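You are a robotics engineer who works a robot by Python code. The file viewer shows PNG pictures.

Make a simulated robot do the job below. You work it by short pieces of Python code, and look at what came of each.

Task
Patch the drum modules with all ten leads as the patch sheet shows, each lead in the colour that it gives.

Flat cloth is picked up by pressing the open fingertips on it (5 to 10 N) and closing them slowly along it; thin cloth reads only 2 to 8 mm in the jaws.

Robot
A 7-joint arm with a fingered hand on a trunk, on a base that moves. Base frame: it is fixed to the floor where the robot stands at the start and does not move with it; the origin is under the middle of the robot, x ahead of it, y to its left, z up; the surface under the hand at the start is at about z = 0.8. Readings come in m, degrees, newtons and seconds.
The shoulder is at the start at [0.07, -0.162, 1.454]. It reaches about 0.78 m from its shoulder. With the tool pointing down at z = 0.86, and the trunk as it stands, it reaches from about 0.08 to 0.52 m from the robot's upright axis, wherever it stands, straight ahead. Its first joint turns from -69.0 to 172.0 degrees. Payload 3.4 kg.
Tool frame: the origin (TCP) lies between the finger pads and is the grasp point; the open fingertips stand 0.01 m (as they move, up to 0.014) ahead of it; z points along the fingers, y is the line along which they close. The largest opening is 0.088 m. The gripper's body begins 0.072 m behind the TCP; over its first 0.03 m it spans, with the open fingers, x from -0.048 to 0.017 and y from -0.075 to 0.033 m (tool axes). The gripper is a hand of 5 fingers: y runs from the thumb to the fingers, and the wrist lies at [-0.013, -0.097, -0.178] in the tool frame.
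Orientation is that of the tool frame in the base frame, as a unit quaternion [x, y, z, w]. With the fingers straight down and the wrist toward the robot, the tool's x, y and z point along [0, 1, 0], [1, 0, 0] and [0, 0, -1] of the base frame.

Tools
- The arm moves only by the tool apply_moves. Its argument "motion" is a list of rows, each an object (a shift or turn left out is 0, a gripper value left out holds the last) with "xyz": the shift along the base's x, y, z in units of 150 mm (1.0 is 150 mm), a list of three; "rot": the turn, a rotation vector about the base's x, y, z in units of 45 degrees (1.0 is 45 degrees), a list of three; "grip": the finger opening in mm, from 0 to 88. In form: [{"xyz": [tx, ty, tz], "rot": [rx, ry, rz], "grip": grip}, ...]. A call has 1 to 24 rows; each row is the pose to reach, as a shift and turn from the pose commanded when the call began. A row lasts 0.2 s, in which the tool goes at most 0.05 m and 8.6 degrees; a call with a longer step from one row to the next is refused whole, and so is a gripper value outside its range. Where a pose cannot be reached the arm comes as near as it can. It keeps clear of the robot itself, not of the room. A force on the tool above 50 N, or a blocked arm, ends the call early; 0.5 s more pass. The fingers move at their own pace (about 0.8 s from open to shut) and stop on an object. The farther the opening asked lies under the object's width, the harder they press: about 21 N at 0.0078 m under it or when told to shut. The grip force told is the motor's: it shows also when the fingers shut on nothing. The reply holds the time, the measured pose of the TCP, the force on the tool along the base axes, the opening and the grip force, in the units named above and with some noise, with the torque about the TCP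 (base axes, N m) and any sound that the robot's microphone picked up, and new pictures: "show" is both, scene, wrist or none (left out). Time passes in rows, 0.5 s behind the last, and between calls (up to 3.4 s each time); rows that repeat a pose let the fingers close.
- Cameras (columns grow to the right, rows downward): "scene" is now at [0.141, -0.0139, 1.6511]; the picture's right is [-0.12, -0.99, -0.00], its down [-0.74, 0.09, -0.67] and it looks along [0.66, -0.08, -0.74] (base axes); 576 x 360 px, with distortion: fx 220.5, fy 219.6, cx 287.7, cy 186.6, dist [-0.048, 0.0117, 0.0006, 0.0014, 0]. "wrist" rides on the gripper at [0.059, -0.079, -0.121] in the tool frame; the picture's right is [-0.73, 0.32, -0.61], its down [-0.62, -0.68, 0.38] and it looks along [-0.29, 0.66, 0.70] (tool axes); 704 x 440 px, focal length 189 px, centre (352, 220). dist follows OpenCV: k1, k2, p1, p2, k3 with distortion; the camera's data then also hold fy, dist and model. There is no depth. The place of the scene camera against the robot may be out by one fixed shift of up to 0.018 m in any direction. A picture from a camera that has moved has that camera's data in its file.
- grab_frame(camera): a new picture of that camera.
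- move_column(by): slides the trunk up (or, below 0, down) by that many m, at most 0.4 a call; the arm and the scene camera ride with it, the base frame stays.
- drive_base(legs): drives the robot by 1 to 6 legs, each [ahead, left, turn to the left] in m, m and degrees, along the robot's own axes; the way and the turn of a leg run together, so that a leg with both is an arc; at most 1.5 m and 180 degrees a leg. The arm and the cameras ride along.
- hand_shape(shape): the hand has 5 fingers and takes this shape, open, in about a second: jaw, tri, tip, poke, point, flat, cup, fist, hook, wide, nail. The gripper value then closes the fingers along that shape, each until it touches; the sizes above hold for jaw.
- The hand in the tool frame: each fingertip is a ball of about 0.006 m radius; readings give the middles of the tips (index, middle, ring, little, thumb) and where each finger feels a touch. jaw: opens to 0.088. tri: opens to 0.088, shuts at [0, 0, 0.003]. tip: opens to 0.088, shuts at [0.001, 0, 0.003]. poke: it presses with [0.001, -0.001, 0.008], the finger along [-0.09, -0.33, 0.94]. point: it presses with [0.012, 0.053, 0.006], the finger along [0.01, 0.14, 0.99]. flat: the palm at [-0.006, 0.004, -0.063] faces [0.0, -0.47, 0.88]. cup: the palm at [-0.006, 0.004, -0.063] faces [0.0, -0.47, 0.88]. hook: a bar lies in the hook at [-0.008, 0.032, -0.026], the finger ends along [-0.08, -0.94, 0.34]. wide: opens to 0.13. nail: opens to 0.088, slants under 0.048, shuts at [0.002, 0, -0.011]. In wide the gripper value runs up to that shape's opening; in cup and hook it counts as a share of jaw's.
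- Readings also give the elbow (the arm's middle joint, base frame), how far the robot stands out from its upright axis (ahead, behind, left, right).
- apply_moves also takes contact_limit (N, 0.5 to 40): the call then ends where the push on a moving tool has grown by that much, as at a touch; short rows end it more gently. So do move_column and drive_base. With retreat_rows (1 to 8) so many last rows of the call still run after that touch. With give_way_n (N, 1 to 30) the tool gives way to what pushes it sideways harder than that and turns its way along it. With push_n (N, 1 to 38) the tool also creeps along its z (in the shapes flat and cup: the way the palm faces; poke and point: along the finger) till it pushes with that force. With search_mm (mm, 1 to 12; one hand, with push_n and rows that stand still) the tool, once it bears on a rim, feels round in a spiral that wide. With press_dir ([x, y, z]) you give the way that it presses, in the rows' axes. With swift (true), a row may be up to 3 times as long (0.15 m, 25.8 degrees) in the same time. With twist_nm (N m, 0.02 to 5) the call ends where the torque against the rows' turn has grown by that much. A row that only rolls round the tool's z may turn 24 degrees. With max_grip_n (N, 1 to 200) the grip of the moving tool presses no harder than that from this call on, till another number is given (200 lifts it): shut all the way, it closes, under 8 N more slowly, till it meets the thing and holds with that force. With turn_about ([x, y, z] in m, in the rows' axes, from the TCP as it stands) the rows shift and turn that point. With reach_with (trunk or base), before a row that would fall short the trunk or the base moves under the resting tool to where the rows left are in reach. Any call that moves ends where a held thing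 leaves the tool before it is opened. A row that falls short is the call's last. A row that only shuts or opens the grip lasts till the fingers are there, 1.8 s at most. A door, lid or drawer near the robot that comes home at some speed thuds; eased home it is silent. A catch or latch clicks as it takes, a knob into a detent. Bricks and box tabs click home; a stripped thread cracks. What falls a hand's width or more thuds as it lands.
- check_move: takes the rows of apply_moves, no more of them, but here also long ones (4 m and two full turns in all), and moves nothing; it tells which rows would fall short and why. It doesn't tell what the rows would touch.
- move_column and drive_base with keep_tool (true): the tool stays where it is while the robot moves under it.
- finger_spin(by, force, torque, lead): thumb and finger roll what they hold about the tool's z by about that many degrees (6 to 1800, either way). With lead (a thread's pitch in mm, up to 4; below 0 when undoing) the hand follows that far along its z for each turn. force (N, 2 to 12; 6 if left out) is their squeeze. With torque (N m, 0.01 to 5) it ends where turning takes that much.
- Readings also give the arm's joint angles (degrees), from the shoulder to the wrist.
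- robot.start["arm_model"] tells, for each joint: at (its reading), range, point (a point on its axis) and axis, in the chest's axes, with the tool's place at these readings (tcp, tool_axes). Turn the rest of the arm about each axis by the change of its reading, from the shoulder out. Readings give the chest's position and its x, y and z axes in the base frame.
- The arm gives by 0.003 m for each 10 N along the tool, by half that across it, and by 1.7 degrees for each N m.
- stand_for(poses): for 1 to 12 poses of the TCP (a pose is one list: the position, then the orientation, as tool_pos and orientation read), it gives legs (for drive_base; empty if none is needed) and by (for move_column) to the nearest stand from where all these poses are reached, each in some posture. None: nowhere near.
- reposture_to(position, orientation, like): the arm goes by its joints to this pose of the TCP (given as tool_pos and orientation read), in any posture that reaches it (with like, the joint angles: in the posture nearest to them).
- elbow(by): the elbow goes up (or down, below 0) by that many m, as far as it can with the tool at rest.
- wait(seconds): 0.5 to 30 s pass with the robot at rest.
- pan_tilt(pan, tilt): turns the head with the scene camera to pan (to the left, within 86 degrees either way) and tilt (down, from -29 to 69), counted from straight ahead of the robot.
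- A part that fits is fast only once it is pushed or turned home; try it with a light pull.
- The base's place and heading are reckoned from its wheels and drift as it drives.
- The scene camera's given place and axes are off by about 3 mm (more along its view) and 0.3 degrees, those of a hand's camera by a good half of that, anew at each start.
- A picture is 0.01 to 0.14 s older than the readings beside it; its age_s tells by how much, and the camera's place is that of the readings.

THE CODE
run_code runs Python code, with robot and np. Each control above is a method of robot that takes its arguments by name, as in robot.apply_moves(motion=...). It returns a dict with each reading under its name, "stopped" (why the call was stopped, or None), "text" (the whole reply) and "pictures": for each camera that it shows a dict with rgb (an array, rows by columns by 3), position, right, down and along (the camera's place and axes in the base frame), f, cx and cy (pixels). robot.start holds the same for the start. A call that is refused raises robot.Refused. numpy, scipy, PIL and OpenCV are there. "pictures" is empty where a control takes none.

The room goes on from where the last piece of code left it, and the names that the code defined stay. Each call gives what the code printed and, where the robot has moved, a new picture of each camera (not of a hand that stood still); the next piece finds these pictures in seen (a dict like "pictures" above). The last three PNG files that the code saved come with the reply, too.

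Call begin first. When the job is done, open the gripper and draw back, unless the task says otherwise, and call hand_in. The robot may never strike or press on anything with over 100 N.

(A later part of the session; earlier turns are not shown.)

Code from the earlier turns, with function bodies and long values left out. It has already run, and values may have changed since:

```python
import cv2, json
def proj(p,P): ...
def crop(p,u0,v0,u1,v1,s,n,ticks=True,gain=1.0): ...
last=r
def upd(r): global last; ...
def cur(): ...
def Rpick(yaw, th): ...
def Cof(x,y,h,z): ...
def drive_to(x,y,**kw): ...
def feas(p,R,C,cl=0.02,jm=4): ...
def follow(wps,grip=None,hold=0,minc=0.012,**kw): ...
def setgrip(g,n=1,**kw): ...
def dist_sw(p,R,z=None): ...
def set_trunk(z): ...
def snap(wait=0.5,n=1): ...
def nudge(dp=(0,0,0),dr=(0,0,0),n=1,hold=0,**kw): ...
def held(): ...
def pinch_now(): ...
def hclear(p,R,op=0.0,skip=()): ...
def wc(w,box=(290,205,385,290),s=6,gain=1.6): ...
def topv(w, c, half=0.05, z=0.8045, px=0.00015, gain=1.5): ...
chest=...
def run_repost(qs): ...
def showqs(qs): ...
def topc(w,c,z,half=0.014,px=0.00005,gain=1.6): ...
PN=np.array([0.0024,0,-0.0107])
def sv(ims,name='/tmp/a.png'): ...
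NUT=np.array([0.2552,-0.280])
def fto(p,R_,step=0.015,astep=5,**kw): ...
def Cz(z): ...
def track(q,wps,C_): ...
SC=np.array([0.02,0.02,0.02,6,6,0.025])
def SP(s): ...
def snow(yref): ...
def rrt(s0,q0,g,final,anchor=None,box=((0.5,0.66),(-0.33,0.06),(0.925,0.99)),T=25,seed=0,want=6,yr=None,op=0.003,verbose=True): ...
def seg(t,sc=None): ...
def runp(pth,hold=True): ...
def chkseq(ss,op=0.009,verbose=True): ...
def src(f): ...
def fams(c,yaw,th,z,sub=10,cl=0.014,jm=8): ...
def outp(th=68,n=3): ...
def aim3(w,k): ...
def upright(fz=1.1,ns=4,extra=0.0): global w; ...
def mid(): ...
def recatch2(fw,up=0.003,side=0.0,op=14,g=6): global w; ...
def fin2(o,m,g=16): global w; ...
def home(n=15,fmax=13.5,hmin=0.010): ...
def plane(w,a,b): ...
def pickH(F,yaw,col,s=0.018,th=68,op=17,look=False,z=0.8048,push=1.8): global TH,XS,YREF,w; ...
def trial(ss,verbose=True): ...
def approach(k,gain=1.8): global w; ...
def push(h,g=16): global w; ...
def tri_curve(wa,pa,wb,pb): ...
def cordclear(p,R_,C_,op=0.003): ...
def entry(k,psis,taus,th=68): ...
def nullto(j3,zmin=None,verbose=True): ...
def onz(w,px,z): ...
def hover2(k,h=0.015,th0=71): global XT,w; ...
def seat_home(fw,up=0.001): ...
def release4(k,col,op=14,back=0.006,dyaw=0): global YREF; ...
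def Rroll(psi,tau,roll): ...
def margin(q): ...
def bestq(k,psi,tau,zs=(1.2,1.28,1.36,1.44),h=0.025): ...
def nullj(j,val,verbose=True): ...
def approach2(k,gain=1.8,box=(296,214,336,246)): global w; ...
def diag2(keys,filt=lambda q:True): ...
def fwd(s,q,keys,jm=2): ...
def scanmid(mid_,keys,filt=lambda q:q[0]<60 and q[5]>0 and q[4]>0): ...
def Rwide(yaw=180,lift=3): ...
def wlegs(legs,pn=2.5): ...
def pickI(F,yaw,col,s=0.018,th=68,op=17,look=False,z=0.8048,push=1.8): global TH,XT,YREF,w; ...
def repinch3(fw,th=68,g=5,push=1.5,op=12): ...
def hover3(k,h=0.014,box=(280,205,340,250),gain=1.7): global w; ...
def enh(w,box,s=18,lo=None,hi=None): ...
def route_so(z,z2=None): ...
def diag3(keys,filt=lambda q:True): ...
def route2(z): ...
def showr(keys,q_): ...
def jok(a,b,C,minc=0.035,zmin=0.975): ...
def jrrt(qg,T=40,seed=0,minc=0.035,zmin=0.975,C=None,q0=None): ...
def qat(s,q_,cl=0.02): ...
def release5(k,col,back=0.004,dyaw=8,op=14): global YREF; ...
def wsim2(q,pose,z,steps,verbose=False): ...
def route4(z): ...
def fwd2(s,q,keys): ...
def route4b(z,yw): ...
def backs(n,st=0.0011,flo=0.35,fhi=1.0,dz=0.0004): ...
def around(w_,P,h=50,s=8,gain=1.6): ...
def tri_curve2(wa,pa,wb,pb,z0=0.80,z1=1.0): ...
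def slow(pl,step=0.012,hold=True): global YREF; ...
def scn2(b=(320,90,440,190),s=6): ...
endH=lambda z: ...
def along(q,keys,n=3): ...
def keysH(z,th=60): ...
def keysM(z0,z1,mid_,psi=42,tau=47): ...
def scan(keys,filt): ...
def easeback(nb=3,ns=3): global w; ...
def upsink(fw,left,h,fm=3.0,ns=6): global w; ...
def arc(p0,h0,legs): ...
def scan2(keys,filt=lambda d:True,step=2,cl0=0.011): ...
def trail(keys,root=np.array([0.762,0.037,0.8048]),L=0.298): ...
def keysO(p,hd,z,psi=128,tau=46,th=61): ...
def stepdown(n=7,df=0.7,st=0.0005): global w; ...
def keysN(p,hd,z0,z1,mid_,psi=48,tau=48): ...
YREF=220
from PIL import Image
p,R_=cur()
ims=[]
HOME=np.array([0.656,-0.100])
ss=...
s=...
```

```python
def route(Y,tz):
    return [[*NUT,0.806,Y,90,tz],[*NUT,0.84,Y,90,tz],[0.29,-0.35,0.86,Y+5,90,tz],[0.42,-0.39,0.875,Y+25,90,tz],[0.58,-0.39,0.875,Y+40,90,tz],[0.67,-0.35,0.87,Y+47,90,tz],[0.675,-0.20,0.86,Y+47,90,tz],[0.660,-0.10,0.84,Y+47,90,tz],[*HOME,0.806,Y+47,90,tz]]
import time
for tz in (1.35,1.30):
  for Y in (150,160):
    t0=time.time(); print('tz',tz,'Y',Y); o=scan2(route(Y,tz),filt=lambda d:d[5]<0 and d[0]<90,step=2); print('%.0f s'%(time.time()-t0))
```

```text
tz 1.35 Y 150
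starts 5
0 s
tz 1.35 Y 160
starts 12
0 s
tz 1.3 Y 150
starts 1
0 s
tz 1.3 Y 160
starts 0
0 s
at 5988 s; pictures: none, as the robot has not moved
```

```python
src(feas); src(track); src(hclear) 
for Y in (140,160,175,190):
    for tz in (1.30,1.35,1.40,1.44):
        s=np.r_[NUT,0.806,Y,90,tz]; Q,E=feas(*SP(s),Cz(tz),cl=0.012,jm=6); Q=[q for q in Q if q[5]<0 and q[0]<1.6]
        s2=np.r_[HOME,0.806,Y+47,90,tz]; Q2,E=feas(*SP(s2),Cz(tz),cl=0.012,jm=6); Q2=[q for q in Q2 if q[5]<0 and q[0]<1.6]
        print(Y,tz,len(Q),[np.round(np.degrees(q)).astype(int).tolist() for q in Q[::max(1,len(Q)//2)]],'|',len(Q2), 'hc',hclear(*SP(s+[0,0,0.03,0,0,0]),0.012))
```

```text
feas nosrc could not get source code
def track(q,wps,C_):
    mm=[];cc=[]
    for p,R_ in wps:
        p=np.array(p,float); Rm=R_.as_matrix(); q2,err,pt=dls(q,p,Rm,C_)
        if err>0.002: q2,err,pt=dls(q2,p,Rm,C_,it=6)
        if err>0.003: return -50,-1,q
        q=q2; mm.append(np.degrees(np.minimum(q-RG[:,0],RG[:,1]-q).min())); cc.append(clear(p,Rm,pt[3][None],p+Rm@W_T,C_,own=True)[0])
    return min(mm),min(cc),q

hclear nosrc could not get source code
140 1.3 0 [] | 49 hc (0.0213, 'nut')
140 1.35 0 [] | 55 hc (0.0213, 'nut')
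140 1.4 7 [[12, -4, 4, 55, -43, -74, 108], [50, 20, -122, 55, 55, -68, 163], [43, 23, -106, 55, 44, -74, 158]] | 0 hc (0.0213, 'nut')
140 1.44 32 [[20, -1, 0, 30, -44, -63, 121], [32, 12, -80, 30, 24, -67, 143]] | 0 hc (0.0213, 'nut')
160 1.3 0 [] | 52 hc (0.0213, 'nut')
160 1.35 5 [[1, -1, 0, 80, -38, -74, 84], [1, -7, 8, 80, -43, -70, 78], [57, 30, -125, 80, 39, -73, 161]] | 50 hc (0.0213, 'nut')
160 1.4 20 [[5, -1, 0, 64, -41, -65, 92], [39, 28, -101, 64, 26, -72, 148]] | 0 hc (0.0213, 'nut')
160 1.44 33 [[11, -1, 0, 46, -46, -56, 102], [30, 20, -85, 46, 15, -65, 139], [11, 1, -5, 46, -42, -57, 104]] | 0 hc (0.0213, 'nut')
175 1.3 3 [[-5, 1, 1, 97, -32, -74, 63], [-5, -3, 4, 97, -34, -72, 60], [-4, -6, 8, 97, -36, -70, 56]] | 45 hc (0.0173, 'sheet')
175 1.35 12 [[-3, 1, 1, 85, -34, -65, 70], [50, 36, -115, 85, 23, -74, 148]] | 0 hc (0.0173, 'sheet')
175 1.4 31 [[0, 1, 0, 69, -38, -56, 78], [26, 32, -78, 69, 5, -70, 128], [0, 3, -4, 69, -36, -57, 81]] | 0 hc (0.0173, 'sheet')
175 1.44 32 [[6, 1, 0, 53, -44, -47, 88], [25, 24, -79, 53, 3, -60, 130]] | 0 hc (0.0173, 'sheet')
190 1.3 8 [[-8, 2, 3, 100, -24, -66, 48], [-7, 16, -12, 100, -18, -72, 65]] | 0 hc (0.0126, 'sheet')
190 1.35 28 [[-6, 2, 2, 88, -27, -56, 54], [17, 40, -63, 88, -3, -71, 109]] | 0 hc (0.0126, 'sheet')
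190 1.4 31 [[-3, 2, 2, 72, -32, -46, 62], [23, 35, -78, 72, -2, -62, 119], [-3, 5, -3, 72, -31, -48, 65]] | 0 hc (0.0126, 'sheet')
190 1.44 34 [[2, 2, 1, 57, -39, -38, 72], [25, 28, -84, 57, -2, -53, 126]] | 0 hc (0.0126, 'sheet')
at 5988 s; pictures: none, as the robot has not moved
```

```python
def route(Y,t0,t1):
    return [[*NUT,0.806,Y,90,t0],[*NUT,0.84,Y,90,t0],[0.29,-0.33,0.855,Y+5,90,t0],[0.40,-0.385,0.875,Y+25,90,t0],[0.55,-0.39,0.875,Y+40,90,t0],[0.66,-0.36,0.87,Y+47,90,t0],[0.675,-0.25,0.86,Y+47,90,t0],[0.675,-0.25,0.86,Y+47,90,t1],[0.660,-0.10,0.84,Y+47,90,t1],[*HOME,0.806,Y+47,90,t1]]
for t0 in (1.40,1.44):
  for Y in (150,160,170):
    print('t0',t0,'Y',Y); o=scan2(route(Y,t0,1.32),filt=lambda d:d[5]<0 and d[0]<90,step=2)
```

```text
t0 1.4 Y 150
starts 27
t0 1.4 Y 160
starts 37
t0 1.4 Y 170
starts 48
t0 1.44 Y 150
starts 54
t0 1.44 Y 160
starts 54
t0 1.44 Y 170
starts 49
at 5988 s; pictures: none, as the robot has not moved
```

```python
ks=route(160,1.42,1.32); s=np.array(ks[0]); Q,E=feas(*SP(s),Cz(1.42),cl=0.012,jm=6); Q=[q for q in Q if q[5]<0 and q[0]<1.6]
Q=sorted(Q,key=lambda q:q[2])
for q in Q[::max(1,len(Q)//4)]:
    print(np.round(np.degrees(q))); along(q,ks)
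```

```text
[  51.   17. -138.   56.   49.  -57.  163.]
   [0.255, -0.28, 0.84, 160.0, 90.0, 1.42] m 10 arm 33 [54, 25, -129, 69, 42, -66, 162] min|J6| 60
   [0.29, -0.33, 0.855, 165.0, 90.0, 1.42] m 4 arm 44 [51, 30, -127, 86, 31, -77, 168] min|J6| 69
   [0.4, -0.385, 0.875, 185.0, 90.0, 1.42] m -50 arm -1000 [49, 34, -127, 93, 23, -81, 168] min|J6| 78
   [0.55, -0.39, 0.875, 200.0, 90.0, 1.42] m -50 arm -1000 [49, 34, -127, 93, 23, -81, 168] min|J6| 81
   [0.66, -0.36, 0.87, 207.0, 90.0, 1.42] m -50 arm -1000 [49, 34, -127, 93, 23, -81, 168] min|J6| 81
   [0.675, -0.25, 0.86, 207.0, 90.0, 1.42] m -50 arm -1000 [49, 34, -127, 93, 23, -81, 168] min|J6| 81
   [0.675, -0.25, 0.86, 207.0, 90.0, 1.32] m -50 arm -1000 [49, 34, -127, 93, 23, -81, 168] min|J6| 81
   [0.66, -0.1, 0.84, 207.0, 90.0, 1.32] m -50 arm -1000 [49, 34, -127, 93, 23, -81, 168] min|J6| 81
   [0.656, -0.1, 0.806, 207.0, 90.0, 1.32] m -50 arm -1000 [49, 34, -127, 93, 23, -81, 168] min|J6| 81
[  37.   24. -101.   56.   25.  -68.  147.]
   [0.255, -0.28, 0.84, 160.0, 90.0, 1.42] m 7 arm 33 [42, 30, -103, 69, 27, -74, 149] min|J6| 70
   [0.29, -0.33, 0.855, 165.0, 90.0, 1.42] m -50 arm -1000 [42, 34, -109, 83, 23, -81, 157] min|J6| 76
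   [0.4, -0.385, 0.875, 185.0, 90.0, 1.42] m -50 arm -1000 [42, 34, -109, 83, 23, -81, 157] min|J6| 81
   [0.55, -0.39, 0.875, 200.0, 90.0, 1.42] m -50 arm -1000 [42, 34, -109, 83, 23, -81, 157] min|J6| 81
   [0.66, -0.36, 0.87, 207.0, 90.0, 1.42] m -50 arm -1000 [-10, 66, -104, 87, -55, -68, 172] min|J6| 68
   [0.675, -0.25, 0.86, 207.0, 90.0, 1.42] m -50 arm -1000 [-10, 66, -104, 87, -55, -68, 172] min|J6| 68
   [0.675, -0.25, 0.86, 207.0, 90.0, 1.32] m -50 arm -1000 [-10, 66, -104, 87, -55, -68, 172] min|J6| 68
   [0.66, -0.1, 0.84, 207.0, 90.0, 1.32] m -50 arm -1000 [-10, 66, -104, 87, -55, -68, 172] min|J6| 68
   [0.656, -0.1, 0.806, 207.0, 90.0, 1.32] m -50 arm -1000 [-10, 66, -104, 87, -55, -68, 172] min|J6| 68
[ 21.  22. -63.  56.   1. -72. 129.]
   [0.255, -0.28, 0.84, 160.0, 90.0, 1.42] m 1 arm 33 [21, 28, -62, 69, 3, -80, 128] min|J6| 74
   [0.29, -0.33, 0.855, 165.0, 90.0, 1.42] m -50 arm -1000 [21, 28, -62, 69, 3, -80, 128] min|J6| 80
   [0.4, -0.385, 0.875, 185.0, 90.0, 1.42] m -50 arm -1000 [21, 28, -62, 69, 3, -80, 128] min|J6| 80
   [0.55, -0.39, 0.875, 200.0, 90.0, 1.42] m -50 arm -1000 [-24, 62, -72, 103, -44, -67, 146] min|J6| 67
   [0.66, -0.36, 0.87, 207.0, 90.0, 1.42] m 3 arm 31 [-34, 65, -70, 84, -65, -58, 169] min|J6| 58
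   [0.675, -0.25, 0.86, 207.0, 90.0, 1.42] m -50 arm -1000 [-34, 66, -67, 80, -67, -53, 172] min|J6| 53
   [0.675, -0.25, 0.86, 207.0, 90.0, 1.32] m -50 arm -1000 [-34, 66, -67, 80, -67, -53, 172] min|J6| 53
   [0.66, -0.1, 0.84, 207.0, 90.0, 1.32] m -50 arm -1000 [-34, 66, -67, 80, -67, -53, 172] min|J6| 53
   [0.656, -0.1, 0.806, 207.0, 90.0, 1.32] m -50 arm -1000 [-34, 66, -67, 80, -67, -53, 172] min|J6| 53
[ 10.  12. -28.  56. -23. -69. 110.]
   [0.255, -0.28, 0.84, 160.0, 90.0, 1.42] m 5 arm 33 [6, 13, -24, 69, -23, -76, 105] min|J6| 71
   [0.29, -0.33, 0.855, 165.0, 90.0, 1.42] m 2 arm 38 [-7, 13, -21, 86, -28, -79, 99] min|J6| 77
   [0.4, -0.385, 0.875, 185.0, 90.0, 1.42] m 3 arm 20 [-35, 19, -15, 107, -33, -62, 88] min|J6| 62
   [0.55, -0.39, 0.875, 200.0, 90.0, 1.42] m 8 arm -5 [-58, 32, -7, 103, -47, -34, 106] min|J6| 34
   [0.66, -0.36, 0.87, 207.0, 90.0, 1.42] m 2 arm -15 [-57, 10, 32, 84, -80, 16, 112] min|J6| 1
   [0.675, -0.25, 0.86, 207.0, 90.0, 1.42] m 10 arm 16 [-43, 23, 37, 65, -80, 25, 113] min|J6| 17
   [0.675, -0.25, 0.86, 207.0, 90.0, 1.32] m 2 arm -19 [-64, 27, 40, 92, -96, 22, 147] min|J6| 20
   [0.66, -0.1, 0.84, 207.0, 90.0, 1.32] m 4 arm -15 [-33, 42, 40, 56, -93, 37, 132] min|J6| 24
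   [0.656, -0.1, 0.806, 207.0, 90.0, 1.32] m 35 arm 32 [-24, 41, 38, 44, -90, 37, 120] min|J6| 37
[  7.  -3.   4.  56. -46. -59.  94.]
   [0.255, -0.28, 0.84, 160.0, 90.0, 1.42] m 16 arm 20 [3, -4, 5, 69, -44, -65, 86] min|J6| 60
   [0.29, -0.33, 0.855, 165.0, 90.0, 1.42] m 15 arm -6 [-10, -6, 3, 86, -44, -65, 80] min|J6| 65
   [0.4, -0.385, 0.875, 185.0, 90.0, 1.42] m 16 arm -48 [-37, 4, -1, 107, -34, -52, 71] min|J6| 52
   [0.55, -0.39, 0.875, 200.0, 90.0, 1.42] m 8 arm -13 [-58, 17, 8, 103, -32, -22, 76] min|J6| 22
   [0.66, -0.36, 0.87, 207.0, 90.0, 1.42] m 4 arm -2 [-61, 20, 20, 84, -33, 6, 77] min|J6| 0
   [0.675, -0.25, 0.86, 207.0, 90.0, 1.42] m 5 arm -3 [-50, 35, 17, 65, -30, 12, 84] min|J6| 6
   [0.675, -0.25, 0.86, 207.0, 90.0, 1.32] m -50 arm -1000 [-63, 39, 20, 80, -28, 5, 90] min|J6| 5
   [0.66, -0.1, 0.84, 207.0, 90.0, 1.32] m -50 arm -1000 [-46, 61, 5, 56, -22, 15, 102] min|J6| 5
   [0.656, -0.1, 0.806, 207.0, 90.0, 1.32] m 24 arm 32 [-32, 57, -2, 44, -26, 20, 99] min|J6| 16
at 5988 s; pictures: none, as the robot has not moved
```

```python
import types,inspect
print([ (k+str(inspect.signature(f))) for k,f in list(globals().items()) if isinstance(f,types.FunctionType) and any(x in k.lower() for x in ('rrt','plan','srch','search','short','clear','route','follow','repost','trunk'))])
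print(SC)
```

```text
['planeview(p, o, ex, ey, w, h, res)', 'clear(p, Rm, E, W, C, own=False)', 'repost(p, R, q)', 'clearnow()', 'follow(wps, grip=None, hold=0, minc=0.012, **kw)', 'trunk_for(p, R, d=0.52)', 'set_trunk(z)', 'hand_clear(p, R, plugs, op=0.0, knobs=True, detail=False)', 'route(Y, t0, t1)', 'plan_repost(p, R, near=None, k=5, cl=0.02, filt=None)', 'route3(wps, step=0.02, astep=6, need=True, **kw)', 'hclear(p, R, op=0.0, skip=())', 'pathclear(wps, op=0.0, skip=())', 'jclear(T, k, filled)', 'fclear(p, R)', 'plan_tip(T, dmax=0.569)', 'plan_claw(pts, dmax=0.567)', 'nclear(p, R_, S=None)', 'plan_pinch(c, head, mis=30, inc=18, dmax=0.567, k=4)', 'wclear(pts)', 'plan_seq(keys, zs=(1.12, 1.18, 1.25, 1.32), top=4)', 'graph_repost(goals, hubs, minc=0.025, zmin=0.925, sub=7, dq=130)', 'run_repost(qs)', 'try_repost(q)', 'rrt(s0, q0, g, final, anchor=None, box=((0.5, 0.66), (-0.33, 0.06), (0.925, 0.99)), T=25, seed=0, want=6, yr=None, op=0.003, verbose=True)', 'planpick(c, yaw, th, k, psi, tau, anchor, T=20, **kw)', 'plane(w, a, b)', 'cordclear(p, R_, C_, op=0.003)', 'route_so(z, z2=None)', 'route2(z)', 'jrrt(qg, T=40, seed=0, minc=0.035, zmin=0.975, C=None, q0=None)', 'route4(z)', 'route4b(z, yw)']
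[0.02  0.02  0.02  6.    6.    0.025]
at 5988 s; pictures: none, as the robot has not moved
```

```python
def evalkeys(q0,ks,hand=False):
    q=q0; s=np.array(ks[0],float); M=99; CA=1; J6=99; H=1; N=0
    for j_,t in enumerate(ks[1:]):
        t=np.array(t,float); m_=max(2,int(np.ceil(np.abs((t-s)/(SC*[1,1,1,1,1,1])).max())))
        for i in range(1,m_+1):
            x=s+(t-s)*i/m_; k=SP(x); m,cl,q=track(q,[k],Cz(x[5]))
            if m<-40: return -100+j_+i/m_,None
            M=min(M,m); CA=min(CA,cl); J6=min(J6,abs(np.degrees(q[5])))
            if dist_sw(*k,x[5])>0.558: M=min(M,0)
        s=t
    return min(M,CA*1000/2.5,J6/1.0),(M,CA,J6,q)
lo=np.array([140,1.38,-130, 0.26,-0.40,0.85,140,90, 0.40,-0.41,0.865,150,85, 0.56,-0.41,0.865,150,80, 0.65,-0.36,0.84,160,80, 1.27])
hi=np.array([172,1.46,  10, 0.36,-0.32,0.93,220,125,0.46,-0.378,0.95,250,130,0.62,-0.378,0.95,250,130,0.69,-0.20,0.92,240,125,1.36])
def mkk(v_):
    Y,t0=v_[0],v_[1]; t1=v_[23]
    return [[*NUT,0.806,Y,90,t0],[*NUT,0.835,Y,90,t0],[*v_[3:8],t0],[*v_[8:13],t0],[*v_[13:18],t0],[*v_[18:23],t0],[*v_[18:23],t1],[0.660,-0.10,0.835,Y+47,90,t1],[*HOME,0.806,Y+47,90,t1]]
_fc={}
def q0of(v_):
    key=(round(v_[0]),round(v_[1],2))
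    if key not in _fc:
        s=np.r_[NUT,0.806,key[0],90,key[1]]; Q,E=feas(*SP(s),Cz(key[1]),cl=0.015,jm=6); _fc[key]=[q for q in Q if q[5]<0 and q[0]<1.6]
    Q=_fc[key]
    return min(Q,key=lambda q:abs(np.degrees(q[2])-v_[2])) if Q else None
def fit_(v_):
    v_[0]=round(v_[0]); v_[1]=round(v_[1],2); q0=q0of(v_)
    if q0 is None: return -200,None
    return evalkeys(q0,mkk(v_))
rng=np.random.default_rng(0); t0=time.time(); pop=[]
while time.time()-t0<15:
    v_=lo+(hi-lo)*rng.random(len(lo)); pop.append((fit_(v_)[0],v_))
pop.sort(key=lambda a:-a[0]); print(len(pop),[round(a[0],1) for a in pop[:8]]); pop=pop[:10]
while time.time()-t0<50:
    i=rng.integers(len(pop)); v_=np.clip(pop[i][1]+(hi-lo)*rng.normal(0,0.15,len(lo))*(rng.random(len(lo))<0.35),lo,hi); f_=fit_(v_)[0]
    if f_>pop[i][0]: pop[i]=(f_,v_)
pop.sort(key=lambda a:-a[0]); print([round(a[0],1) for a in pop])
v_=pop[0][1]; print(np.round(np.degrees(q0of(v_)))); along(q0of(v_),mkk(v_));
```

```text
298 [np.float64(-7.4), np.float64(-8.8), np.float64(-15.4), np.float64(-20.6), np.float64(-21.3), np.float64(-25.5), np.float64(-25.5), np.float64(-25.5)]
[np.float64(-3.6), np.float64(-5.3), np.float64(-7.1), np.float64(-8.3), np.float64(-13.3), np.float64(-15.9), np.float64(-24.0), np.float64(-25.5), np.float64(-25.5), np.float64(-25.5)]
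[ 14.   6. -19.  48. -26. -73. 117.]
   [0.255, -0.28, 0.835, 145.0, 90.0, 1.42] m 1 arm 39 [10, 6, -16, 61, -27, -80, 111] min|J6| 76
   [0.333, -0.395, 0.856, 194.854, 102.099, 1.42] m 1 arm 2 [-21, 10, -21, 97, -39, -70, 72] min|J6| 70
   [0.42, -0.391, 0.93, 204.046, 124.738, 1.42] m 5 arm -27 [-36, 3, -10, 115, -53, -75, 42] min|J6| 71
   [0.602, -0.407, 0.925, 201.139, 120.094, 1.42] m 3 arm -32 [-63, 5, 9, 115, -48, -45, 58] min|J6| 45
   [0.669, -0.308, 0.87, 170.582, 125.0, 1.42] m 5 arm -11 [-40, 10, 24, 91, -32, -59, 57] min|J6| 47
   [0.669, -0.308, 0.87, 170.582, 125.0, 1.325] m 10 arm 12 [-50, 9, 31, 115, -22, -71, 45] min|J6| 62
   [0.66, -0.1, 0.835, 192.0, 90.0, 1.325] m 12 arm 15 [-46, 63, -1, 62, 78, 0, 19] min|J6| 0
   [0.656, -0.1, 0.806, 192.0, 90.0, 1.325] m 25 arm 45 [-30, 66, -27, 53, 74, 8, 33] min|J6| 4
at 5988 s; pictures: none, as the robot has not moved
```

```python
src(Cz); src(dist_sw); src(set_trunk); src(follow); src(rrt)
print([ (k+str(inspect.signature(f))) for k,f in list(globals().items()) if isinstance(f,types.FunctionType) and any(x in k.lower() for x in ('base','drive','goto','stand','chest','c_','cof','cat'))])
print(chest(), {k:last[k] for k in last if 'base' in k or 'stand' in k})
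```

```text
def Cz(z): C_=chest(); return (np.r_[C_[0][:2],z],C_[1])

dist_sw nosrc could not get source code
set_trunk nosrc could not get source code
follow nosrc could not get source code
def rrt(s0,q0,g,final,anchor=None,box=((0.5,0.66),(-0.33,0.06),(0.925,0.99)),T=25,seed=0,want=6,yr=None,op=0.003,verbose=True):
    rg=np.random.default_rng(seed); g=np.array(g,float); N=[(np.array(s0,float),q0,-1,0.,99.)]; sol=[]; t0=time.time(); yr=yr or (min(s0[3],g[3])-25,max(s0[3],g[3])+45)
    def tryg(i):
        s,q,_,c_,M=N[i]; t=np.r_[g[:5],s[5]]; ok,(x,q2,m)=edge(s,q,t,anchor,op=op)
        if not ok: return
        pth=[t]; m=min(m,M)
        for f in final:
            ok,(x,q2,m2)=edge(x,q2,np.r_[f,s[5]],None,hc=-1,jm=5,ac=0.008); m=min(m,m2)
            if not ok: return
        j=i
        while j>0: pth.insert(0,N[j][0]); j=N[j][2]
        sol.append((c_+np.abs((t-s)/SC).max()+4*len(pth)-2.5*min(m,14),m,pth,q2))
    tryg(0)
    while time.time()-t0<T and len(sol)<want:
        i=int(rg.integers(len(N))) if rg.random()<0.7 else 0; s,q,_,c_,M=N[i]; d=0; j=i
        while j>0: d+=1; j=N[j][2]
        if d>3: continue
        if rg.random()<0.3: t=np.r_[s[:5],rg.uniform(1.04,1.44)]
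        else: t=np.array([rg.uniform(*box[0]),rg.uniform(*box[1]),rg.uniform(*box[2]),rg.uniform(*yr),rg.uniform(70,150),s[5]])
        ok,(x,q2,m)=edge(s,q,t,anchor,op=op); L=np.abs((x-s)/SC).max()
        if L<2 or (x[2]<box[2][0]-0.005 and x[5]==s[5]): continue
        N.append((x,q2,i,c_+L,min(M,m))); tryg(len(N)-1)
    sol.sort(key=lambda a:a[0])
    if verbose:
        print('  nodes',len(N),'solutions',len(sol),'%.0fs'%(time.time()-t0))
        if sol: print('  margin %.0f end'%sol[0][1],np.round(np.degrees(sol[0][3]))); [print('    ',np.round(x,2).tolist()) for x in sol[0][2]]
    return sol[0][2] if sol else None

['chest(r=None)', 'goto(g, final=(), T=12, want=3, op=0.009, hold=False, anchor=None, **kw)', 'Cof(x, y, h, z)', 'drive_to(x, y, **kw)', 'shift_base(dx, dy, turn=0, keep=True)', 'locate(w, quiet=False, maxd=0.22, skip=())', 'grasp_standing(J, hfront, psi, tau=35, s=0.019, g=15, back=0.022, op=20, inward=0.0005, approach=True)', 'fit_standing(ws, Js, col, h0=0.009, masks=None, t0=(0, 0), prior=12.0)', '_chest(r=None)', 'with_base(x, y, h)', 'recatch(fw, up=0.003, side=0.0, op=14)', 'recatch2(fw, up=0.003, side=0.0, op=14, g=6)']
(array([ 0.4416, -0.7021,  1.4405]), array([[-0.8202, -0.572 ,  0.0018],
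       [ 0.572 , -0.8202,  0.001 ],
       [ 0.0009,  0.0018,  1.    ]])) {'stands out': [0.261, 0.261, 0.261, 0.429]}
at 5988 s; pictures: none, as the robot has not moved
```

```python
def evalk(q0,ks,verbose=False):
    # key: x,y,z,yaw,th,trunk,bx,by,bh
    q=q0; s=np.array(ks[0],float); M=99; CA=1; J6=99; S9=np.r_[SC,0.02,0.02,5]
    for j_,t in enumerate(ks[1:]):
        t=np.array(t,float); m_=max(2,int(np.ceil(np.abs((t-s)/S9).max()))); o=[]
        for i in range(1,m_+1):
            x=s+(t-s)*i/m_; k=SP(x); m,cl,q=track(q,[k],Cof(x[6],x[7],x[8],x[5]))
            if m<-40:
                if verbose: print('  fail',j_)
                return -100+j_+i/m_,None
            o.append((m,cl,abs(np.degrees(q[5])),np.degrees(q[3])))
        o=np.min(o,0); M=min(M,o[0],o[3]-15); CA=min(CA,o[1]); J6=min(J6,o[2]); s=t
        if verbose: print('  ',np.round(t,3).tolist(),'m %.0f arm %.0f j6 %.0f'%(o[0],o[1]*1000,o[2]),np.round(np.degrees(q)).astype(int).tolist())
    return min(M,CA*1000/2.5,J6),(M,CA,J6,q)
res=[]; t0=time.time()
for bx,by,bh in [(0.44,-0.78,145),(0.40,-0.78,145),(0.40,-0.82,145),(0.36,-0.78,145),(0.36,-0.80,120),(0.36,-0.84,120),(0.40,-0.82,125)]:
  for tz in (1.33,1.38):
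    for Y in (150,165):
        B=[bx,by,bh]; s=np.r_[NUT,0.806,Y,90,tz]; Q,E=feas(*SP(s),Cof(bx,by,bh,tz),cl=0.015,jm=6); Q=sorted([q for q in Q if q[5]<0 and q[0]<1.6],key=lambda q:q[2])
        ks=[[*NUT,0.806,Y,90,tz,*B],[*NUT,0.835,Y,90,tz,*B],[0.29,-0.34,0.85,Y+10,90,tz,*B],[0.41,-0.385,0.875,Y+25,90,tz,*B],[0.56,-0.385,0.875,Y+25,95,tz,*B],[0.67,-0.34,0.86,Y+20,100,tz,*B]]
        for q in Q[::max(1,len(Q)//4)]:
            f_,o=evalk(q,ks); res.append((f_,B,tz,Y,q,o,ks))
res.sort(key=lambda a:-a[0]); print('%.0f s'%(time.time()-t0))
for r_ in res[:10]: print(round(r_[0],1),r_[1:4],np.round(np.degrees(r_[4])), None if r_[5] is None else (np.round(r_[5][:3],3),np.round(np.degrees(r_[5][3]))))
```

```text
11 s
12.1 ([0.36, -0.8, 120], 1.38, 165) [  49.   16. -110.   49.   26.  -55.  125.] (array([12.773,  0.03 , 38.586]), array([  43.,   73., -127.,   83.,  -30.,  -39.,  149.]))
12.1 ([0.36, -0.84, 120], 1.33, 165) [  66.   15. -136.   56.   46.  -49.  133.] (array([12.131,  0.03 , 30.803]), array([  55.,   81., -127.,   88.,  -21.,  -31.,  134.]))
12.1 ([0.36, -0.84, 120], 1.33, 165) [  54.   22. -106.   56.   29.  -58.  118.] (array([12.26 ,  0.03 , 30.655]), array([  53.,   81., -125.,   88.,  -20.,  -31.,  133.]))
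12.1 ([0.36, -0.84, 120], 1.38, 165) [ 41.  11. -79.  31.  12. -48. 104.] (array([15.63 ,  0.03 , 26.826]), array([ 18.,  74., -87.,  76., -24., -27., 130.]))
12.1 ([0.4, -0.82, 125], 1.38, 165) [ 46.  13. -99.  35.  26. -51. 117.] (array([13.204,  0.03 , 40.053]), array([  37.,   74., -119.,   85.,  -24.,  -40.,  145.]))
10.8 ([0.36, -0.84, 120], 1.38, 165) [ 31.   2. -19.  31. -30. -45.  82.] (array([20.196,  0.027, 23.064]), array([-26.,  54.,  -7.,  76.,  13., -23.,  52.]))
9.9 ([0.36, -0.8, 120], 1.38, 165) [  58.   10. -140.   49.   44.  -47.  139.] (array([ 9.86 ,  0.03 , 38.621]), array([  43.,   73., -127.,   83.,  -30.,  -39.,  149.]))
9.6 ([0.36, -0.8, 120], 1.38, 165) [ 37.  17. -79.  49.   7. -59. 110.] (array([ 9.553,  0.03 , 34.066]), array([ 15.,  76., -90.,  83., -28., -34., 136.]))
9.5 ([0.36, -0.8, 120], 1.33, 165) [  67.   17. -137.   67.   40.  -56.  141.] (array([ 9.504,  0.024, 37.266]), array([  52.,   84., -128.,   95.,  -25.,  -37.,  136.]))
9.4 ([0.4, -0.82, 125], 1.38, 165) [  56.    7. -140.   35.   55.  -43.  130.] (array([ 9.357,  0.03 , 41.037]), array([  44.,   73., -128.,   85.,  -24.,  -41.,  148.]))
at 5988 s; pictures: none, as the robot has not moved
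```

```python
res2=[]; t0=time.time()
for r_ in res[:7]:
    f0,B,tz,Y,q0,o,ks=r_; q1=o[3]; e=np.array(ks[-1],float)
    for B2 in ([0.42,-0.71,B[2]],[0.46,-0.71,B[2]],[0.38,-0.71,B[2]],[0.42,-0.71,140],[0.46,-0.71,140]):
        for t1 in (1.25,1.31):
            d=np.array(B2)-B
            for ym in (185,205):
                k2=[e,[0.675,-0.24,0.86,ym,100,tz,*B2],[0.675,-0.24,0.86,ym,100,t1,*B2],[0.660,-0.10,0.835,Y+43,90,t1,*B2],[*HOME,0.806,Y+43,90,t1,*B2]]
                f_,o2=evalk(q1,k2); res2.append((min(f_,f0),f_,B,tz,Y,q0,ks,k2))
res2.sort(key=lambda a:-a[0]); print('%.0f s'%(time.time()-t0))
for r_ in res2[:8]: print(np.round(r_[:2],1),r_[2:5],np.round(np.degrees(r_[5])),r_[7][2])
r_=res2[0]; evalk(r_[5],r_[6]+r_[7][1:],True)
```

```text
8 s
[-2.7 -2.7] ([0.36, -0.84, 120], 1.38, 165) [ 41.  11. -79.  31.  12. -48. 104.] [0.675, -0.24, 0.86, 185, 100, 1.31, 0.38, -0.71, 120]
[-6.7 -6.7] ([0.36, -0.84, 120], 1.38, 165) [ 41.  11. -79.  31.  12. -48. 104.] [0.675, -0.24, 0.86, 205, 100, 1.25, 0.38, -0.71, 120]
[-7.1 -7.1] ([0.36, -0.84, 120], 1.38, 165) [ 41.  11. -79.  31.  12. -48. 104.] [0.675, -0.24, 0.86, 185, 100, 1.25, 0.38, -0.71, 120]
[-7.9 -7.9] ([0.36, -0.84, 120], 1.38, 165) [ 31.   2. -19.  31. -30. -45.  82.] [0.675, -0.24, 0.86, 185, 100, 1.31, 0.42, -0.71, 140]
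[-11.2 -11.2] ([0.36, -0.84, 120], 1.38, 165) [ 31.   2. -19.  31. -30. -45.  82.] [0.675, -0.24, 0.86, 185, 100, 1.31, 0.38, -0.71, 120]
[-11.6 -11.6] ([0.36, -0.84, 120], 1.33, 165) [  54.   22. -106.   56.   29.  -58.  118.] [0.675, -0.24, 0.86, 185, 100, 1.25, 0.38, -0.71, 120]
[-11.7 -11.7] ([0.36, -0.8, 120], 1.38, 165) [  49.   16. -110.   49.   26.  -55.  125.] [0.675, -0.24, 0.86, 185, 100, 1.25, 0.38, -0.71, 120]
[-11.7 -11.7] ([0.36, -0.8, 120], 1.38, 165) [  58.   10. -140.   49.   44.  -47.  139.] [0.675, -0.24, 0.86, 185, 100, 1.25, 0.38, -0.71, 120]
   [0.255, -0.28, 0.835, 165.0, 90.0, 1.38, 0.36, -0.84, 120.0] m 23 arm 30 j6 54 [42, 19, -79, 48, 13, -58, 104]
   [0.29, -0.34, 0.85, 175.0, 90.0, 1.38, 0.36, -0.84, 120.0] m 16 arm 51 j6 62 [36, 34, -82, 78, 7, -65, 107]
   [0.41, -0.385, 0.875, 190.0, 90.0, 1.38, 0.36, -0.84, 120.0] m 16 arm 102 j6 55 [29, 59, -87, 101, -5, -55, 108]
   [0.56, -0.385, 0.875, 190.0, 95.0, 1.38, 0.36, -0.84, 120.0] m 28 arm 42 j6 41 [21, 74, -88, 98, -18, -41, 120]
   [0.67, -0.34, 0.86, 185.0, 100.0, 1.38, 0.36, -0.84, 120.0] m 42 arm 39 j6 27 [18, 74, -87, 76, -24, -27, 130]
   [0.675, -0.24, 0.86, 185.0, 100.0, 1.38, 0.38, -0.71, 120.0] m 42 arm 15 j6 28 [16, 75, -88, 84, -24, -34, 130]
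   [0.675, -0.24, 0.86, 185.0, 100.0, 1.31, 0.38, -0.71, 120.0] m 44 arm -7 j6 35 [19, 87, -88, 100, -16, -36, 122]
   [0.66, -0.1, 0.835, 208.0, 90.0, 1.31, 0.38, -0.71, 120.0] m 40 arm -4 j6 3 [17, 62, -47, 42, -45, 26, 114]
   [0.656, -0.1, 0.806, 208.0, 90.0, 1.31, 0.38, -0.71, 120.0] m 25 arm 32 j6 28 [21, 54, -43, 27, -45, 32, 104]
at 5988 s; pictures: none, as the robot has not moved
```

```python
lo=np.array([128,1.33,-140, 0.30,-0.87,105, 140,88, 150,90, 150,90, 0.34,-0.76,105, 150,90,1.24,-0.30])
hi=np.array([165,1.44,  10, 0.42,-0.79,145, 215,115,225,120,225,120,0.48,-0.706,150,215,120,1.38,-0.18])
def mk2(v_):
    Y,t0=v_[0],v_[1]; B=list(v_[3:6]); B2=list(v_[12:15]); t1=v_[17]
    return [[*NUT,0.806,Y,90,t0,*B],[*NUT,0.835,Y,90,t0,*B],[0.29,-0.34,0.85,(Y+v_[6])/2,90,t0,*B],[0.41,-0.388,0.875,v_[6],v_[7],t0,*B],[0.56,-0.388,0.875,v_[8],v_[9],t0,*B],[0.672,-0.35,0.86,v_[10],v_[11],t0,*B],
            [0.672,-0.35,0.86,v_[10],v_[11],t0,*B2],[0.675,v_[18],0.85,v_[15],v_[16],t0,*B2],[0.675,v_[18],0.85,v_[15],v_[16],t1,*B2],[0.662,-0.10,0.83,Y+45,90,t1,*B2],[*HOME,0.806,Y+45,90,t1,*B2]]
_fc={}
def q0of(v_):
    key=tuple(np.round(v_[[0,1,3,4,5]],3))
    if key not in _fc:
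        s=np.r_[NUT,0.806,v_[0],90,v_[1]]; Q,E=feas(*SP(s),Cof(*v_[3:6],v_[1]),cl=0.015,jm=6); _fc[key]=[q for q in Q if q[5]<0 and q[0]<1.6]
    Q=_fc[key]
    return min(Q,key=lambda q:abs(np.degrees(q[2])-v_[2])) if Q else None
def fit_(v_):
    q0=q0of(v_)
    return (-200,None) if q0 is None else evalk(q0,mk2(v_))
rng=np.random.default_rng(1); pop=[]
for Y in (135,145):
  for j3 in (-20,-80):
    for B2 in ([0.38,-0.71,120],[0.42,-0.71,135]):
        v_=np.array([Y,1.38,j3,0.36,-0.84,120,185,90,185,95,180,100,*B2,175,100,1.33,-0.22],float); pop.append((fit_(v_)[0],v_))
print([round(float(a[0]),1) for a in pop]); t0=time.time(); n=0
while time.time()-t0<50:
    pop.sort(key=lambda a:-a[0]); i=min(rng.integers(len(pop)),rng.integers(len(pop))); v_=np.clip(pop[i][1]+(hi-lo)*rng.normal(0,0.15,len(lo))*(rng.random(len(lo))<0.3),lo,hi); f_=fit_(v_)[0]; n+=1
    if f_>pop[i][0]: pop[i]=(f_,v_)
pop.sort(key=lambda a:-a[0]); print(n,[round(float(a[0]),1) for a in pop])
v_=pop[0][1]; print(np.round(np.degrees(q0of(v_)))); evalk(q0of(v_),mk2(v_),True);
```

```text
[-200.0, -200.0, -200.0, -200.0, -200.0, -200.0, -200.0, -200.0]
603 [9.3, 6.0, 5.2, 3.9, 3.7, -8.5, -200.0, -200.0]
[ 33.  -0.  -0.  36. -40. -62.  88.]
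   [0.255, -0.28, 0.835, 141.248, 90.0, 1.338, 0.338, -0.864, 122.272] m 12 arm 30 j6 66 [29, -1, 2, 50, -39, -69, 81]
   [0.29, -0.34, 0.85, 159.835, 90.0, 1.338, 0.338, -0.864, 122.272] m 11 arm 23 j6 69 [7, 1, 2, 85, -29, -69, 56]
   [0.41, -0.388, 0.875, 178.421, 88.0, 1.338, 0.338, -0.864, 122.272] m 12 arm 36 j6 62 [-16, 17, 10, 109, 1, -62, 35]
   [0.56, -0.388, 0.875, 208.281, 93.672, 1.338, 0.338, -0.864, 122.272] m 22 arm 37 j6 26 [-41, 52, 12, 96, 46, -26, 6]
   [0.672, -0.35, 0.86, 168.984, 90.0, 1.338, 0.338, -0.864, 122.272] m 26 arm 41 j6 27 [-30, 40, 26, 79, 35, -36, 24]
   [0.672, -0.35, 0.86, 168.984, 90.0, 1.338, 0.381, -0.706, 130.831] m 10 arm 24 j6 32 [-56, 11, 39, 106, 24, -32, 28]
   [0.675, -0.18, 0.85, 206.479, 115.049, 1.338, 0.381, -0.706, 130.831] m 12 arm 36 j6 22 [-41, 41, 23, 82, 21, -22, 7]
   [0.675, -0.18, 0.85, 206.479, 115.049, 1.351, 0.381, -0.706, 130.831] m 27 arm 39 j6 20 [-38, 40, 21, 78, 20, -20, 6]
   [0.662, -0.1, 0.83, 186.248, 90.0, 1.351, 0.381, -0.706, 130.831] m 31 arm 44 j6 9 [-10, 54, -7, 41, 99, -17, -30]
   [0.656, -0.1, 0.806, 186.248, 90.0, 1.351, 0.381, -0.706, 130.831] m 26 arm 63 j6 18 [0, 47, -1, 28, 103, -21, -50]
at 5988 s; pictures: none, as the robot has not moved
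```

```python
VB=v_.copy(); KB=mk2(VB); QB=q0of(VB)
print(last['head pan, tilt']); r=robot.pan_tilt(pan=86,tilt=62); p_=r['pictures']['scene']; im=np.clip(p_['rgb']*1.5,0,255).astype(np.uint8).copy()
a=np.radians(np.arange(0,360,6)); P=np.c_[0.338+0.27*np.cos(a),-0.864+0.27*np.sin(a),np.zeros_like(a)]
try:
    for x_,y_ in proj(p_,P): cv2.circle(im,(int(x_),int(y_)),2,(0,255,0),-1)
except Exception as e: print(e)
Image.fromarray(im).resize((1152,720)).save('z.png')
```

```text
[-40.9, 68.7]
at 5990 s; pictures: scene, wrist, z.png
```

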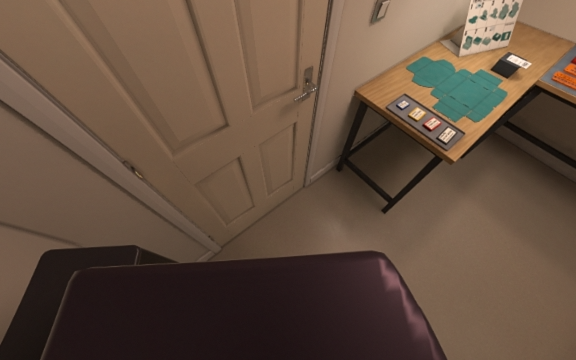

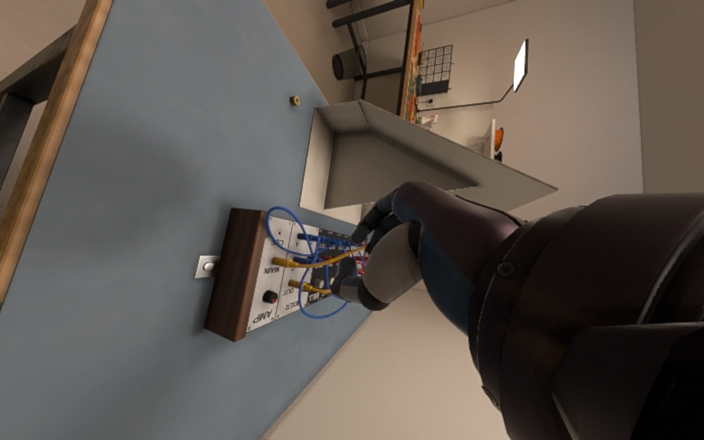

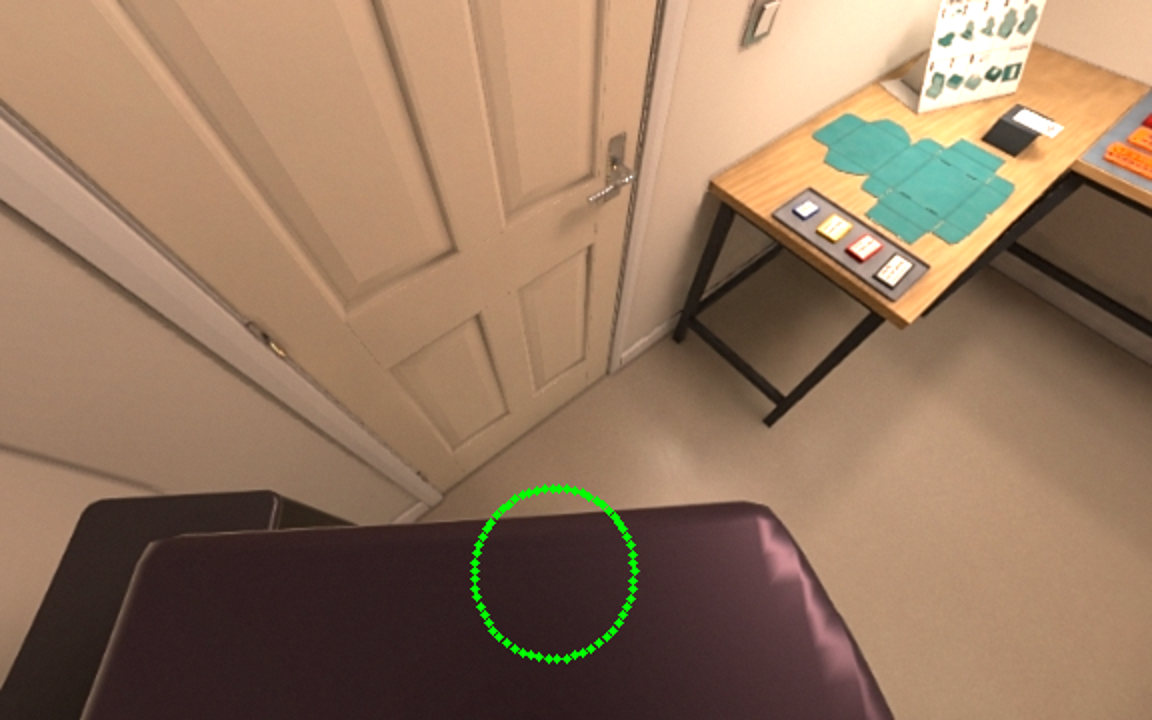

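```python
robot.pan_tilt(pan=-30,tilt=55)
r=drive_to(0.338,-0.864,contact_limit=4)
if not r['stopped']:
    r=upd(robot.drive_base(legs=[[0,0,122.3-last['robot x, y, heading'][2]]])); print(r['robot x, y, heading'],r['stopped'],r['tool_pos'],r['elbow'])
YREF=210; print(np.round(snow(YREF),3),last['joint angles'])
Y=141
ss=[[0.42,-0.44,0.96,195,110,1.44],[0.42,-0.44,0.96,195,110,1.36],[0.32,-0.39,0.92,165,95,1.36],[0.32,-0.39,0.92,165,95,1.338],[0.262,-0.31,0.86,Y,90,1.338],[*NUT,0.84,Y,90,1.338],[*NUT,0.806,Y,90,1.338]]
print(trial(ss))
```

```text
base [0.3357, -0.8626, 144.9] None tool [0.3725, -0.5008, 0.9561] elbow [0.6078, -0.6244, 1.2478]
[0.3384, -0.8613, 122.6] None [0.5094, -0.5426, 0.9568] [0.6782, -0.7448, 1.2482]
[  0.504  -0.549   0.963 210.695 128.523   1.441] [-44.5, 40.0, -23.3, 119.0, -47.4, -67.4, 54.2]
    [0.42, -0.44, 0.96, 195.0, 110.0, 1.44] m 13 arm 61 hand 138 case [-21, 31, -13, 112, -17, -68, 43]
    [0.42, -0.44, 0.96, 195.0, 110.0, 1.36] m 0 arm 87 hand 138 case [-23, 32, -6, 129, -10, -81, 34]
    [0.32, -0.39, 0.92, 165.0, 95.0, 1.36] m -50 arm -1000 hand 125 case [-23, 32, -6, 129, -10, -81, 34]
    [0.32, -0.39, 0.92, 165.0, 95.0, 1.338] m -50 arm -1000 hand 130 case [-23, 32, -6, 129, -10, -81, 34]
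    [0.262, -0.31, 0.86, 141.0, 90.0, 1.338] m -50 arm -1000 hand 46 nut [21, -4, 4, 68, -40, -77, 74]
    [0.255, -0.28, 0.84, 141.0, 90.0, 1.338] m 7 arm 15 hand 23 nut [29, -3, 7, 51, -43, -69, 78]
    [0.255, -0.28, 0.806, 141.0, 90.0, 1.338] m 14 arm 27 hand -4 nut [33, -2, 7, 35, -46, -60, 87]
False
at 5999 s; pictures: scene, wrist
```

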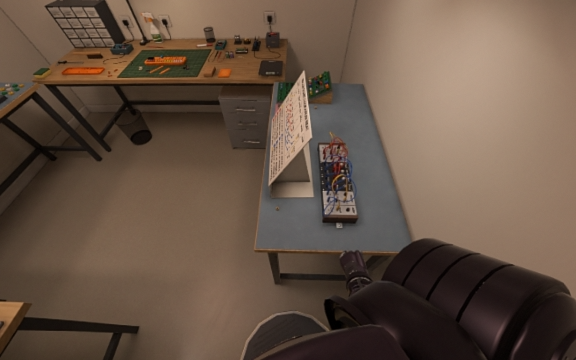

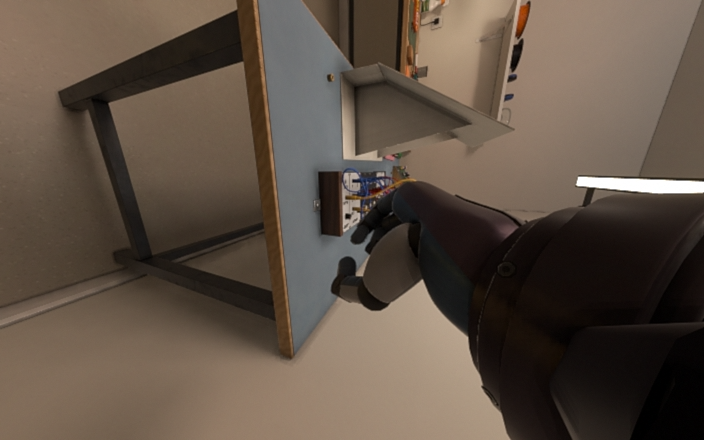

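```python
ss=[[0.42,-0.44,0.92,195,102,1.44],[0.32,-0.39,0.88,170,90,1.44],[0.32,-0.39,0.88,170,90,1.38],[0.275,-0.33,0.85,155,90,1.38],[0.275,-0.33,0.85,155,90,1.34],[*NUT,0.84,Y,90,1.34],[*NUT,0.806,Y,90,1.34]]
print(trial(ss))
```

```text
[0.42, -0.44, 0.92, 195.0, 102.0, 1.44] m 15 arm 61 hand 109 case [-20, 35, -17, 104, -13, -55, 54]
    [0.32, -0.39, 0.88, 170.0, 90.0, 1.44] m 23 arm 62 hand 94 table [-1, 14, -14, 80, -21, -57, 69]
    [0.32, -0.39, 0.88, 170.0, 90.0, 1.38] m 12 arm 61 hand 94 table [-4, 16, -12, 96, -17, -69, 62]
    [0.275, -0.33, 0.85, 155.0, 90.0, 1.38] m 12 arm 42 hand 47 nut [14, 5, -8, 67, -29, -66, 74]
    [0.275, -0.33, 0.85, 155.0, 90.0, 1.34] m 7 arm 43 hand 47 nut [12, 5, -6, 78, -28, -74, 67]
    [0.255, -0.28, 0.84, 141.0, 90.0, 1.34] m 7 arm 28 hand 23 nut [29, 0, 0, 50, -38, -70, 81]
    [0.255, -0.28, 0.806, 141.0, 90.0, 1.34] m -7 arm 33 hand -4 nut [34, 0, 0, 34, -41, -61, 90]
False
at 5999 s; pictures: none, as the robot has not moved
```

```python
runp([np.array(x,float) for x in ss[:4]],hold=False); setgrip(24,n=2)
set_trunk(1.335); runp([np.array([0.268,-0.315,0.85,150,90,1.335])],hold=False)
w=snap(n=3); sv([topv(w,NUT,0.05,0.8123,0.0002),topc(w,NUT,0.8123,half=0.02,px=0.00008)]); print(np.round(snow(YREF),3))
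```

```text
[0.42, -0.44, 0.92, 195.0, 102.0, 1.44] w 16.2 f 0.0 [-20, 35, -18, 104, -14, -56, 55] 0.123
   [0.32, -0.39, 0.88, 170.0, 90.0, 1.44] w 16.2 f 0.0 [-1, 15, -15, 80, -21, -57, 70] 0.147
   [0.32, -0.39, 0.88, 170.0, 90.0, 1.38] w 16.2 f 0.1 [-4, 18, -14, 96, -16, -70, 64] 0.147
   [0.28, -0.33, 0.85, 155.0, 90.0, 1.38] w 16.2 f 0.0 [14, 8, -12, 68, -26, -68, 77] 0.086
   [0.27, -0.32, 0.85, 150.0, 90.0, 1.34] w 24.0 f 0.1 [17, 7, -11, 73, -26, -78, 75] 0.072
[  0.268  -0.315   0.85  150.455  90.192   1.337]
at 6009 s; pictures: scene, wrist, a.png
```

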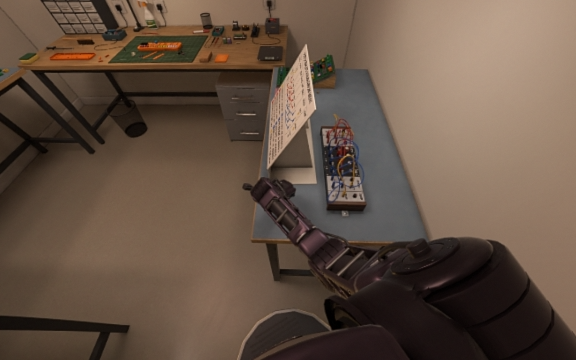

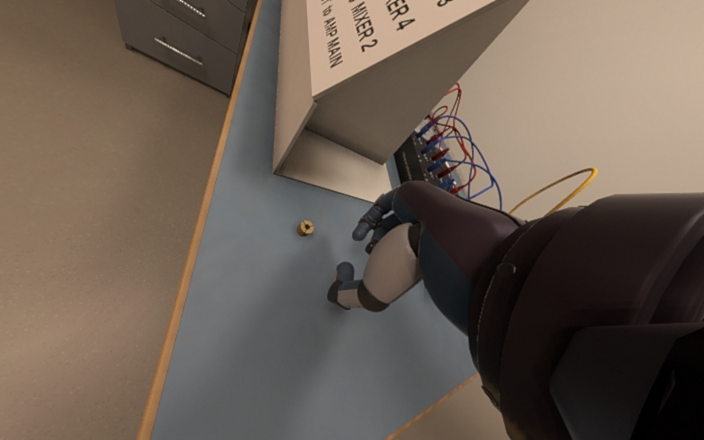

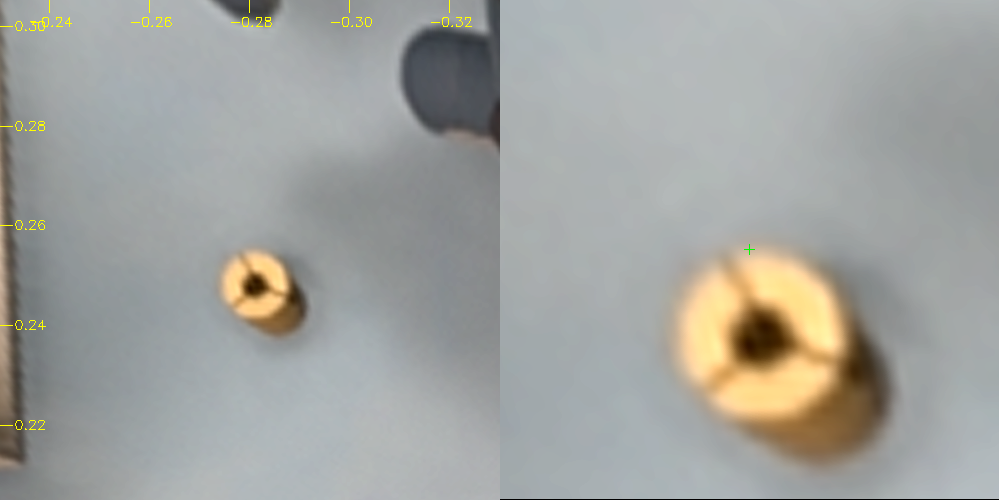

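```python
NUT=np.array([0.2483,-0.2809]); Y=141
Rn=Rpick(Y,90); print(np.round(Rn.apply(PN),4), np.round(pinch_now()-cur()[0],4))
set_trunk(1.325)
print(trial([[*NUT,0.835,Y,90,1.325],[*NUT,0.806,Y,90,1.325]]))
```

```text
[-0.0019  0.0015  0.0107] [-0.0037 -0.0014  0.0105]
    [0.248, -0.281, 0.835, 141.0, 90.0, 1.325] m 2 arm 36 hand 18 nut [29, 2, -5, 54, -33, -74, 83]
    [0.248, -0.281, 0.806, 141.0, 90.0, 1.325] m 9 arm 37 hand -4 nut [31, 1, -4, 42, -36, -67, 88]
False
at 6010 s; pictures: scene, wrist
```

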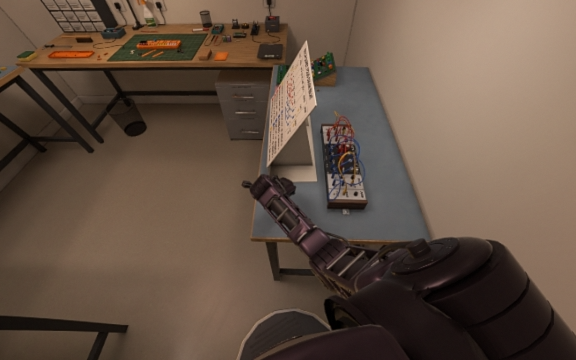

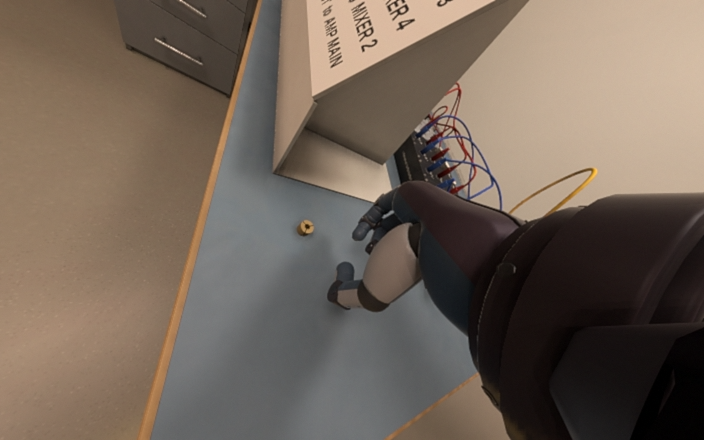

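```python
Y=142; Rn=Rpick(Y,90)
def tcpN(c,z,R_): return np.r_[c,z]-R_.apply(PN)
r=fto(tcpN(NUT+[0.006,-0.012],0.832,Rpick(146,90)),Rpick(146,90),step=0.008,contact_limit=3); print(r['stopped'],last['joint angles'])
r=fto(tcpN(NUT,0.827,Rn),Rn,step=0.008,contact_limit=3,hold=2); print(r['stopped'],last['joint angles']); YREF=Y
w=snap(n=3); print(last['fingertips'])
sv([topc(w,NUT,0.8123,half=0.02,px=0.00008),wc(w,(290,200,385,290),5.556)[:500]])
```

```text
None [23.7, 4.6, -10.6, 61.9, -28.0, -76.1, 79.9]
None [28.5, 3.1, -10.0, 52.2, -29.9, -74.1, 85.2]
[[0.0018, 0.018, -0.0113], [-0.0071, -0.0037, -0.0404], [-0.0208, -0.0052, -0.047], [-0.0307, -0.0072, -0.0524], [0.0021, -0.0191, -0.0128]]
at 6014 s; pictures: scene, wrist, a.png
```

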